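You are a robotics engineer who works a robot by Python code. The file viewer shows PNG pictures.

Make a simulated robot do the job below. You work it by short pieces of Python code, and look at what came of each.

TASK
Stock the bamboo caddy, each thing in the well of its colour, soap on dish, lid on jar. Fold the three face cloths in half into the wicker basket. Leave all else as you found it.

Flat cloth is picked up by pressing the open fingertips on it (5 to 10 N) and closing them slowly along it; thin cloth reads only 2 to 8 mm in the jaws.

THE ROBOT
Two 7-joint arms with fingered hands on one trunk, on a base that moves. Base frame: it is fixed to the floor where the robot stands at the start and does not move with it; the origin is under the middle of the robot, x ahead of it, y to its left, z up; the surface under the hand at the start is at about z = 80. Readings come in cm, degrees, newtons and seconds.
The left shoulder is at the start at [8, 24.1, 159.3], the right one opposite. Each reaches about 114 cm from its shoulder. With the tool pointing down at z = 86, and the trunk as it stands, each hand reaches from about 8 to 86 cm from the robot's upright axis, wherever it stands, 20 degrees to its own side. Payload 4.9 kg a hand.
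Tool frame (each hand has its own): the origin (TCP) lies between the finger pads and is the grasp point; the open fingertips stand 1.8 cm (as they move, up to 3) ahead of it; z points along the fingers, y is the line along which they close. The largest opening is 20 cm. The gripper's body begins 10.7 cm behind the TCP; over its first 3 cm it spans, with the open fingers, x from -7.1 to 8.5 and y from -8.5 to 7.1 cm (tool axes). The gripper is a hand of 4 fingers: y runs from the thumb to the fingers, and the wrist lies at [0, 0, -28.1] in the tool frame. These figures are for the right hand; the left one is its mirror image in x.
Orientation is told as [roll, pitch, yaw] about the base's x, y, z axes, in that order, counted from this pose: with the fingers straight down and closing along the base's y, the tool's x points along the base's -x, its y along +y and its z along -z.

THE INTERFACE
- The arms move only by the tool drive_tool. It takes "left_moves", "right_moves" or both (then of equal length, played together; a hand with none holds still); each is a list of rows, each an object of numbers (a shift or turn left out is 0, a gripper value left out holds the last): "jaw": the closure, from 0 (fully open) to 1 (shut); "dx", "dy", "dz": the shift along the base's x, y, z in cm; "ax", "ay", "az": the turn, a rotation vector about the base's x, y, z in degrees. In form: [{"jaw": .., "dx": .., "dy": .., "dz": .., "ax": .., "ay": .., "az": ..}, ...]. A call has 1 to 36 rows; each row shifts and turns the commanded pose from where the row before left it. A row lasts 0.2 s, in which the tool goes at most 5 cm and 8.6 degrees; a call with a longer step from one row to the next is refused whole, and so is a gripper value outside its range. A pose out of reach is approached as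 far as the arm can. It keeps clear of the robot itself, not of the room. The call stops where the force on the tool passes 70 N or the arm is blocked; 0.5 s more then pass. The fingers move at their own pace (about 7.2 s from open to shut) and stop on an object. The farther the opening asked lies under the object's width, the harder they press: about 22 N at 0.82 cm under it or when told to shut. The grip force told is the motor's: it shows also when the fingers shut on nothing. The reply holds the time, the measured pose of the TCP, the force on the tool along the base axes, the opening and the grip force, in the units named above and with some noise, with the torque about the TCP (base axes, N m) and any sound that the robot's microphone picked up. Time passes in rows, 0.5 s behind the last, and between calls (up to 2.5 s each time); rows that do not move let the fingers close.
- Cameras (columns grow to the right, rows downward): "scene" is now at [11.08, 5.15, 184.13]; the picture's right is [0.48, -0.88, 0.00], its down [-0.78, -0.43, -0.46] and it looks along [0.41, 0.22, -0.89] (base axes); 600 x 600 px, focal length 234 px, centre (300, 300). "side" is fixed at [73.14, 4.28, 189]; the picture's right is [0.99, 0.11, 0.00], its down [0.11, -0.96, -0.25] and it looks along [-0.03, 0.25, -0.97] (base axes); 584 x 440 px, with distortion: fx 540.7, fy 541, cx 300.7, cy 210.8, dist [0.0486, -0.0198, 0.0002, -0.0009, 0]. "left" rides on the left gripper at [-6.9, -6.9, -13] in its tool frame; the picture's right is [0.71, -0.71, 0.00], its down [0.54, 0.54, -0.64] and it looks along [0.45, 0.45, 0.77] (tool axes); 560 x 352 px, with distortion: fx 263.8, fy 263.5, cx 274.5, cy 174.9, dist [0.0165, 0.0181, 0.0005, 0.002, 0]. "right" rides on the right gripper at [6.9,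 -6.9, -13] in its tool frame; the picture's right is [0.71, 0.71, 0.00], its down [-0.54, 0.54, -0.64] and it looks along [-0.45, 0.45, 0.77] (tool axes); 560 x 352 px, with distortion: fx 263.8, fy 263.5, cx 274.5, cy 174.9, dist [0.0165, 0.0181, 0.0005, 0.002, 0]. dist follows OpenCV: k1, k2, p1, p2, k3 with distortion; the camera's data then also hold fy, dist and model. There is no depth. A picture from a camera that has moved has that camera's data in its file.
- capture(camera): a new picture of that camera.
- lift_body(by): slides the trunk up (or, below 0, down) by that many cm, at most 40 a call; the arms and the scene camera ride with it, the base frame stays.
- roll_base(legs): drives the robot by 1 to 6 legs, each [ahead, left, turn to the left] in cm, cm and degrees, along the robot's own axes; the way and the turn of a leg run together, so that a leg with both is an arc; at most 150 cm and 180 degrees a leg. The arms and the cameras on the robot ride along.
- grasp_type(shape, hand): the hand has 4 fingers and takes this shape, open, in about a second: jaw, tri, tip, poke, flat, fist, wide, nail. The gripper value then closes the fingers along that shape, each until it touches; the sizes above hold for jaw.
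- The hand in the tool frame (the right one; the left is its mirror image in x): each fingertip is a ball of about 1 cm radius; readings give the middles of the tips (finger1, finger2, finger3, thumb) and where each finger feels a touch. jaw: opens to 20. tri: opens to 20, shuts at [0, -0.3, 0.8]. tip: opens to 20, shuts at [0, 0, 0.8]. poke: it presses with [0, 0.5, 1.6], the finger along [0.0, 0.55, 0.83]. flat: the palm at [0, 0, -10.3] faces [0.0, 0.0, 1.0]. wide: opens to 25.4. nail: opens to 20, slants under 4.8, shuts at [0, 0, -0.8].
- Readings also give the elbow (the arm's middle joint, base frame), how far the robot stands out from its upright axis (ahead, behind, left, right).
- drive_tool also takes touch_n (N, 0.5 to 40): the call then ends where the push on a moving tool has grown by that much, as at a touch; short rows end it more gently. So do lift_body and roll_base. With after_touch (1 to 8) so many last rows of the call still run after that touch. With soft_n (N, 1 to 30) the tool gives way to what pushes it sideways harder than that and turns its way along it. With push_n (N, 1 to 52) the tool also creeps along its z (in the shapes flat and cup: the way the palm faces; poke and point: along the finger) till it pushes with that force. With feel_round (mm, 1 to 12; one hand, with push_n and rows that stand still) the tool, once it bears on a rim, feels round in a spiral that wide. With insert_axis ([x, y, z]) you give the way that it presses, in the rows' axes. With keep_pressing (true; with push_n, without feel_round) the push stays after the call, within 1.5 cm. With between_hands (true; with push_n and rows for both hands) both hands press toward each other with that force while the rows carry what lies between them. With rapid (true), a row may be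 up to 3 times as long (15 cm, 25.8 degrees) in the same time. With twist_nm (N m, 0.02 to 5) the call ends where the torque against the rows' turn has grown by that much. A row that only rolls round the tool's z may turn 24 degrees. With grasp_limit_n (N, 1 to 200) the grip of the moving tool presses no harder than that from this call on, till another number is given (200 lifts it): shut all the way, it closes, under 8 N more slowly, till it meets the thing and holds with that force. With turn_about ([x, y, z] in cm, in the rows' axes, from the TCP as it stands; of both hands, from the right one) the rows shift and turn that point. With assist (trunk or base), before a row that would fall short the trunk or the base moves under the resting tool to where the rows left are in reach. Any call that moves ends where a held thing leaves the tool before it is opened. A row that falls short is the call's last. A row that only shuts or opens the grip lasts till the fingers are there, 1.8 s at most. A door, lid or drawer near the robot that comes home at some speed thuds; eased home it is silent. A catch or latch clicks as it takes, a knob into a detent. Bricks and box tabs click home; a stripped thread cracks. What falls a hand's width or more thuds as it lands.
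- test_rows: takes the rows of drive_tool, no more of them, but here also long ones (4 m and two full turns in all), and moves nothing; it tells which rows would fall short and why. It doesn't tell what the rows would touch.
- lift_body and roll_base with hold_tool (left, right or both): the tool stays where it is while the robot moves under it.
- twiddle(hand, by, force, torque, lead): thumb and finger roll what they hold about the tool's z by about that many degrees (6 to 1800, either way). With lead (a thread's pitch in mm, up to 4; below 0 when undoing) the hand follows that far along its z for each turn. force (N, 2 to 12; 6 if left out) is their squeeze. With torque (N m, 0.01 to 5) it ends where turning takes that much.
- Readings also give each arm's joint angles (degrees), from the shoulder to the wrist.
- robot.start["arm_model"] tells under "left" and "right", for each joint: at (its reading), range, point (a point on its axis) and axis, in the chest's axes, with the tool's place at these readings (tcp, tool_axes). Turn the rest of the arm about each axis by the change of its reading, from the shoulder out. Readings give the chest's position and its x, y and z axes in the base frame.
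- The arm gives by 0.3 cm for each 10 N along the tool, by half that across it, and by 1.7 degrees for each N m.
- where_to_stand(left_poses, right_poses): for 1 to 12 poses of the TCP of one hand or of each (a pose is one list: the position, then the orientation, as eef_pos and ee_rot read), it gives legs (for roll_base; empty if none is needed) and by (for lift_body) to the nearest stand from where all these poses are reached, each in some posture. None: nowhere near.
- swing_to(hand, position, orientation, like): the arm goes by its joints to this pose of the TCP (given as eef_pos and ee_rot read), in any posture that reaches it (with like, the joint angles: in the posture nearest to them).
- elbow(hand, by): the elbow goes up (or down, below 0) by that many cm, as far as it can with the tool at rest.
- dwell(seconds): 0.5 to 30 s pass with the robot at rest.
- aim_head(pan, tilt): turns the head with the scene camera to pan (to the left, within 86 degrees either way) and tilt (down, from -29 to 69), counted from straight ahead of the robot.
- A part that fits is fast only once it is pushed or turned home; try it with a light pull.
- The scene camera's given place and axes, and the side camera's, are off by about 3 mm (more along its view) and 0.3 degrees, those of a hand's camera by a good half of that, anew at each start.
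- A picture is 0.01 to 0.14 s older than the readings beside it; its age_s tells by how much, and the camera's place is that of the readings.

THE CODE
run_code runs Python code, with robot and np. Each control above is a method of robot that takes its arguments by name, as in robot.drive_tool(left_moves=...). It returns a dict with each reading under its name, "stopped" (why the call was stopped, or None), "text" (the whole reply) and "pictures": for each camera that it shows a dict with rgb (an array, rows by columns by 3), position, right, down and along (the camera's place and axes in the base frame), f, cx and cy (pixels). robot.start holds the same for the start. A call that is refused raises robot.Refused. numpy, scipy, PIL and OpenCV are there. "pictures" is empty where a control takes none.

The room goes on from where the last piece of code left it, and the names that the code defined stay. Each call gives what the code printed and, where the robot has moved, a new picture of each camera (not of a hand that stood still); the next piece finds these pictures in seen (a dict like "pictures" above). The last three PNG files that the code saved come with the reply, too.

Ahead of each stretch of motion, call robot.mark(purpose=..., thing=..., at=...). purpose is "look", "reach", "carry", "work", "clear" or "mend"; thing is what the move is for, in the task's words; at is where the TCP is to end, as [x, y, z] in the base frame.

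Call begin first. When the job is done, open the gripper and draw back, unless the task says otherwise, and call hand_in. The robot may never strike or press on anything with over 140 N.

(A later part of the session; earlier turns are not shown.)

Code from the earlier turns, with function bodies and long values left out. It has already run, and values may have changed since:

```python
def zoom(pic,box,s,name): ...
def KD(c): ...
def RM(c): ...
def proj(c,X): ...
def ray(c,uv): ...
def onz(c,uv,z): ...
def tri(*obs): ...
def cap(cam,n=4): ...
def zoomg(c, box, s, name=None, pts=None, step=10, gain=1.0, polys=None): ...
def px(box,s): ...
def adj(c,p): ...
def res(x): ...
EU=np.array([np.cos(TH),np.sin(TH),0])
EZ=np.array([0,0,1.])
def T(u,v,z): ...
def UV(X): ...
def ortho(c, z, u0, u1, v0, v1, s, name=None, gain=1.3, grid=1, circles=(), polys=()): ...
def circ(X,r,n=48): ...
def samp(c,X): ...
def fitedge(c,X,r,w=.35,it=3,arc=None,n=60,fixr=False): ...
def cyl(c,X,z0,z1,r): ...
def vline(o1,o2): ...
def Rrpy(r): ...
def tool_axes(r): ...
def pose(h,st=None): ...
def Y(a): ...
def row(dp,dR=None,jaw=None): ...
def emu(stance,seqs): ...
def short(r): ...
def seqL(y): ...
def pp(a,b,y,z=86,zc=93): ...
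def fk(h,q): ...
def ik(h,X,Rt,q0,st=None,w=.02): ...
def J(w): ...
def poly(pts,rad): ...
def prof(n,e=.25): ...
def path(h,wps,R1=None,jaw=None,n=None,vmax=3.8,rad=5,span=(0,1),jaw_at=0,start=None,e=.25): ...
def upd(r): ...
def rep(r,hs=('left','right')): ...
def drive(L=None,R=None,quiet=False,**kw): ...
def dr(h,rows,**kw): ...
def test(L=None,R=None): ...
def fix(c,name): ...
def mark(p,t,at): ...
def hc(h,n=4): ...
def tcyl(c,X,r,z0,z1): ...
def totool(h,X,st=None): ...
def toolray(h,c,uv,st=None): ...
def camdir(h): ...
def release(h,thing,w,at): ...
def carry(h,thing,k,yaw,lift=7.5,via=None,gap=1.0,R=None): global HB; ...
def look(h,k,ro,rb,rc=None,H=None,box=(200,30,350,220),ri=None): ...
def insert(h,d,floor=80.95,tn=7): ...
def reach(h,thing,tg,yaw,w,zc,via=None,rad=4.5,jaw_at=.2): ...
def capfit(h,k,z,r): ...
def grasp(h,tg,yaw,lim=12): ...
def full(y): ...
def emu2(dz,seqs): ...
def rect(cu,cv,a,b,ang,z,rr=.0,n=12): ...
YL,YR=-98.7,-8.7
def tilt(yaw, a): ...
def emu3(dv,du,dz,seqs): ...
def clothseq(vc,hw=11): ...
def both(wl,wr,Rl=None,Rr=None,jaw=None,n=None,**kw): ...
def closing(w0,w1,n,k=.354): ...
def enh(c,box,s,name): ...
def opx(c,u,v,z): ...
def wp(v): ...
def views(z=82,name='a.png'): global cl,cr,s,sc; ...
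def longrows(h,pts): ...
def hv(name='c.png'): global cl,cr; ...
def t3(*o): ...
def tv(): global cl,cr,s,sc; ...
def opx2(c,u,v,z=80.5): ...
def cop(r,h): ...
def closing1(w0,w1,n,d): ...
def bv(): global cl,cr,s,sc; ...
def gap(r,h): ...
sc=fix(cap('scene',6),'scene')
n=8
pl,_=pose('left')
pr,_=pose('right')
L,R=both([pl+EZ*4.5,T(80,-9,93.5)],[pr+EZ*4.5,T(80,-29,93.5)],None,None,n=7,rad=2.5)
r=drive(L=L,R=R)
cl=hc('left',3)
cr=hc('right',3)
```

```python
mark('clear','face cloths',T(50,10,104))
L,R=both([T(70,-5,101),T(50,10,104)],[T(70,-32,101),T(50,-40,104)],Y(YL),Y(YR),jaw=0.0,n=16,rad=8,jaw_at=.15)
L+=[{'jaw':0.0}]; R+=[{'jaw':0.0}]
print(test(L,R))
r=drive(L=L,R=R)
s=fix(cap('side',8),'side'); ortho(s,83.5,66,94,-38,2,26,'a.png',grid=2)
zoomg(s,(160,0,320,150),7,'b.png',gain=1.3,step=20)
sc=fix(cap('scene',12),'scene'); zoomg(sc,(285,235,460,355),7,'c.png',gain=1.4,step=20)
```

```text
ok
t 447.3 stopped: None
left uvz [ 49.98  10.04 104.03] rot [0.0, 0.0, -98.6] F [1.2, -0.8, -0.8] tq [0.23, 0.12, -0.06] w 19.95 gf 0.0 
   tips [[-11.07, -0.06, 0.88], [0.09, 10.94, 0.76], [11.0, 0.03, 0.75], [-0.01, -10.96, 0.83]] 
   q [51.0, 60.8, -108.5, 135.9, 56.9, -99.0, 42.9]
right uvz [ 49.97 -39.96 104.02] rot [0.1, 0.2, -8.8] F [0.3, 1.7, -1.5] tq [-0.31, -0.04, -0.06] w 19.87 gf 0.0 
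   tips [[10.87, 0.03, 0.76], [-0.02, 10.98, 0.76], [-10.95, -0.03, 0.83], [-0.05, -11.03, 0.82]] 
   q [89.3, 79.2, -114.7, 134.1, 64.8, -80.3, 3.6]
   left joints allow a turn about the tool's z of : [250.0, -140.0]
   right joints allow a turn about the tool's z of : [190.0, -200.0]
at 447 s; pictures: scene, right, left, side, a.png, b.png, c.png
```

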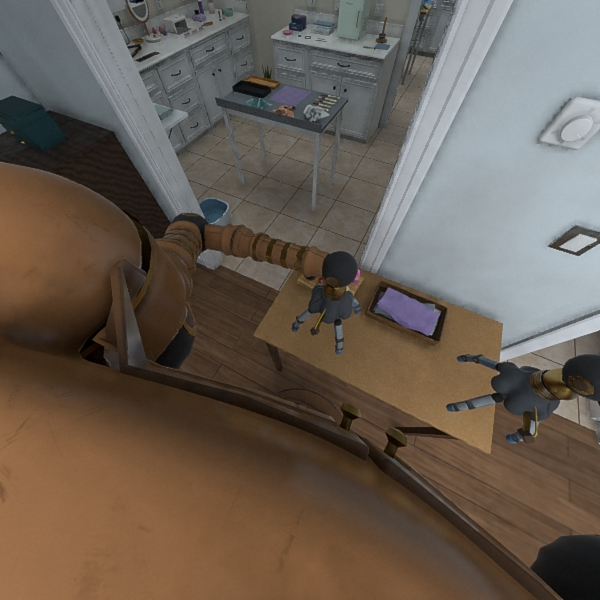

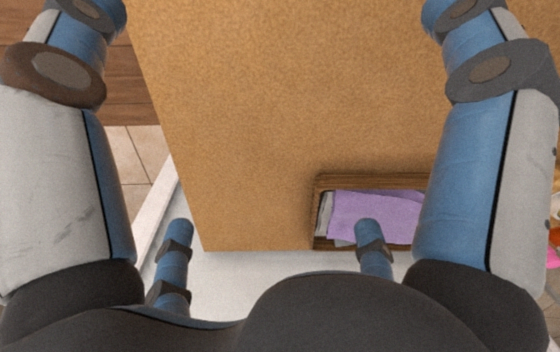

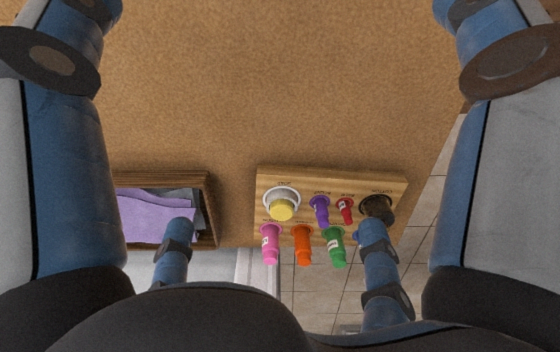

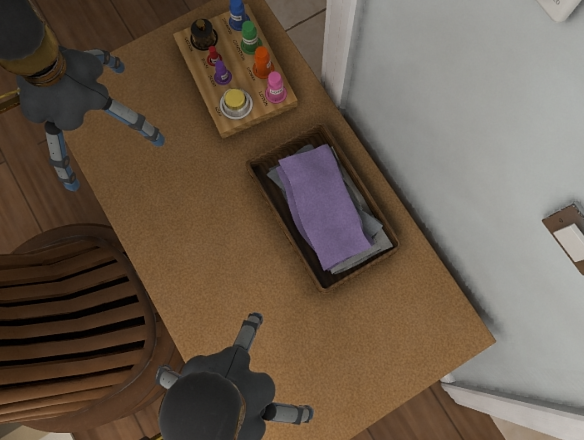

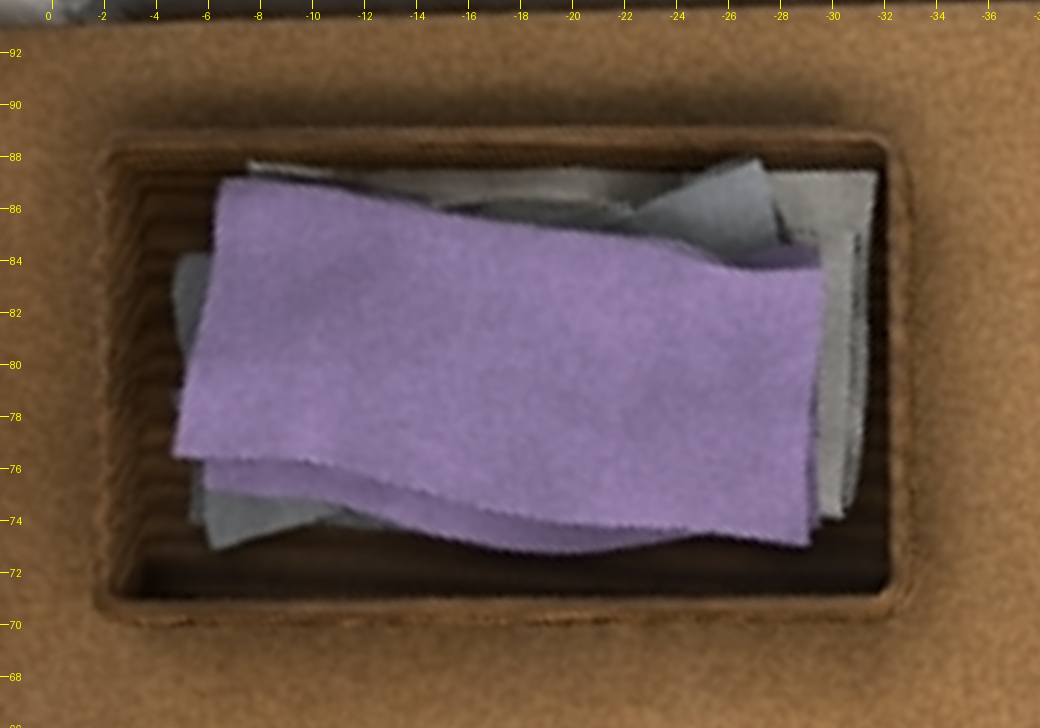

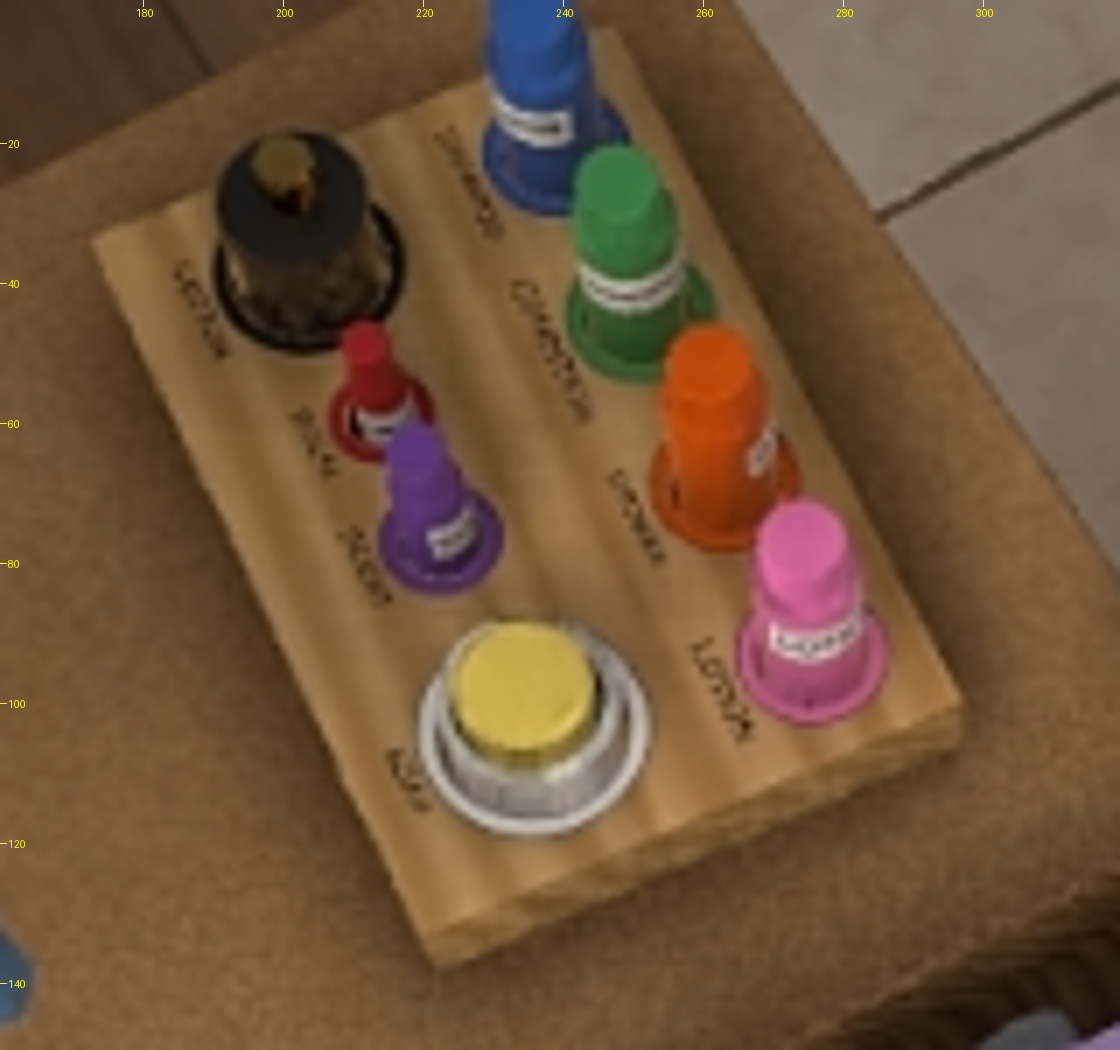

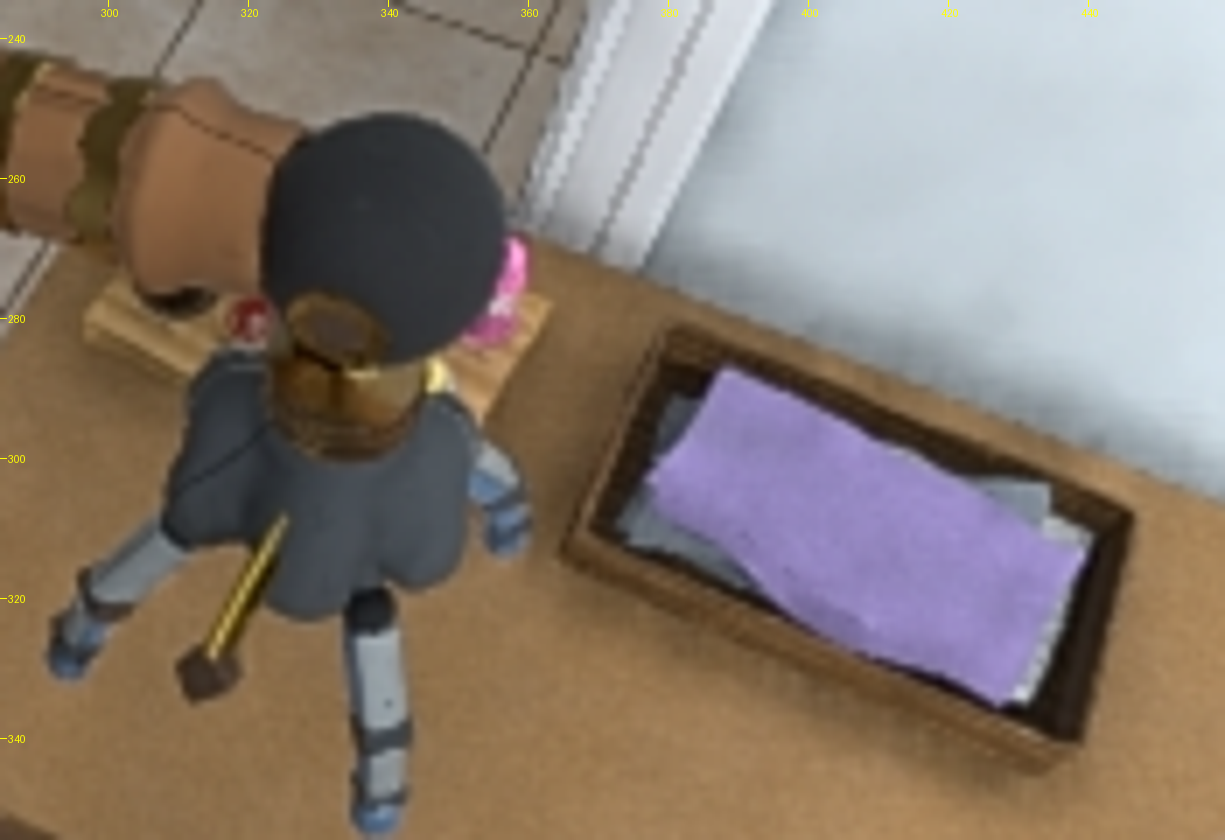

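Request:
hand_in()

```text
Handed in.
```

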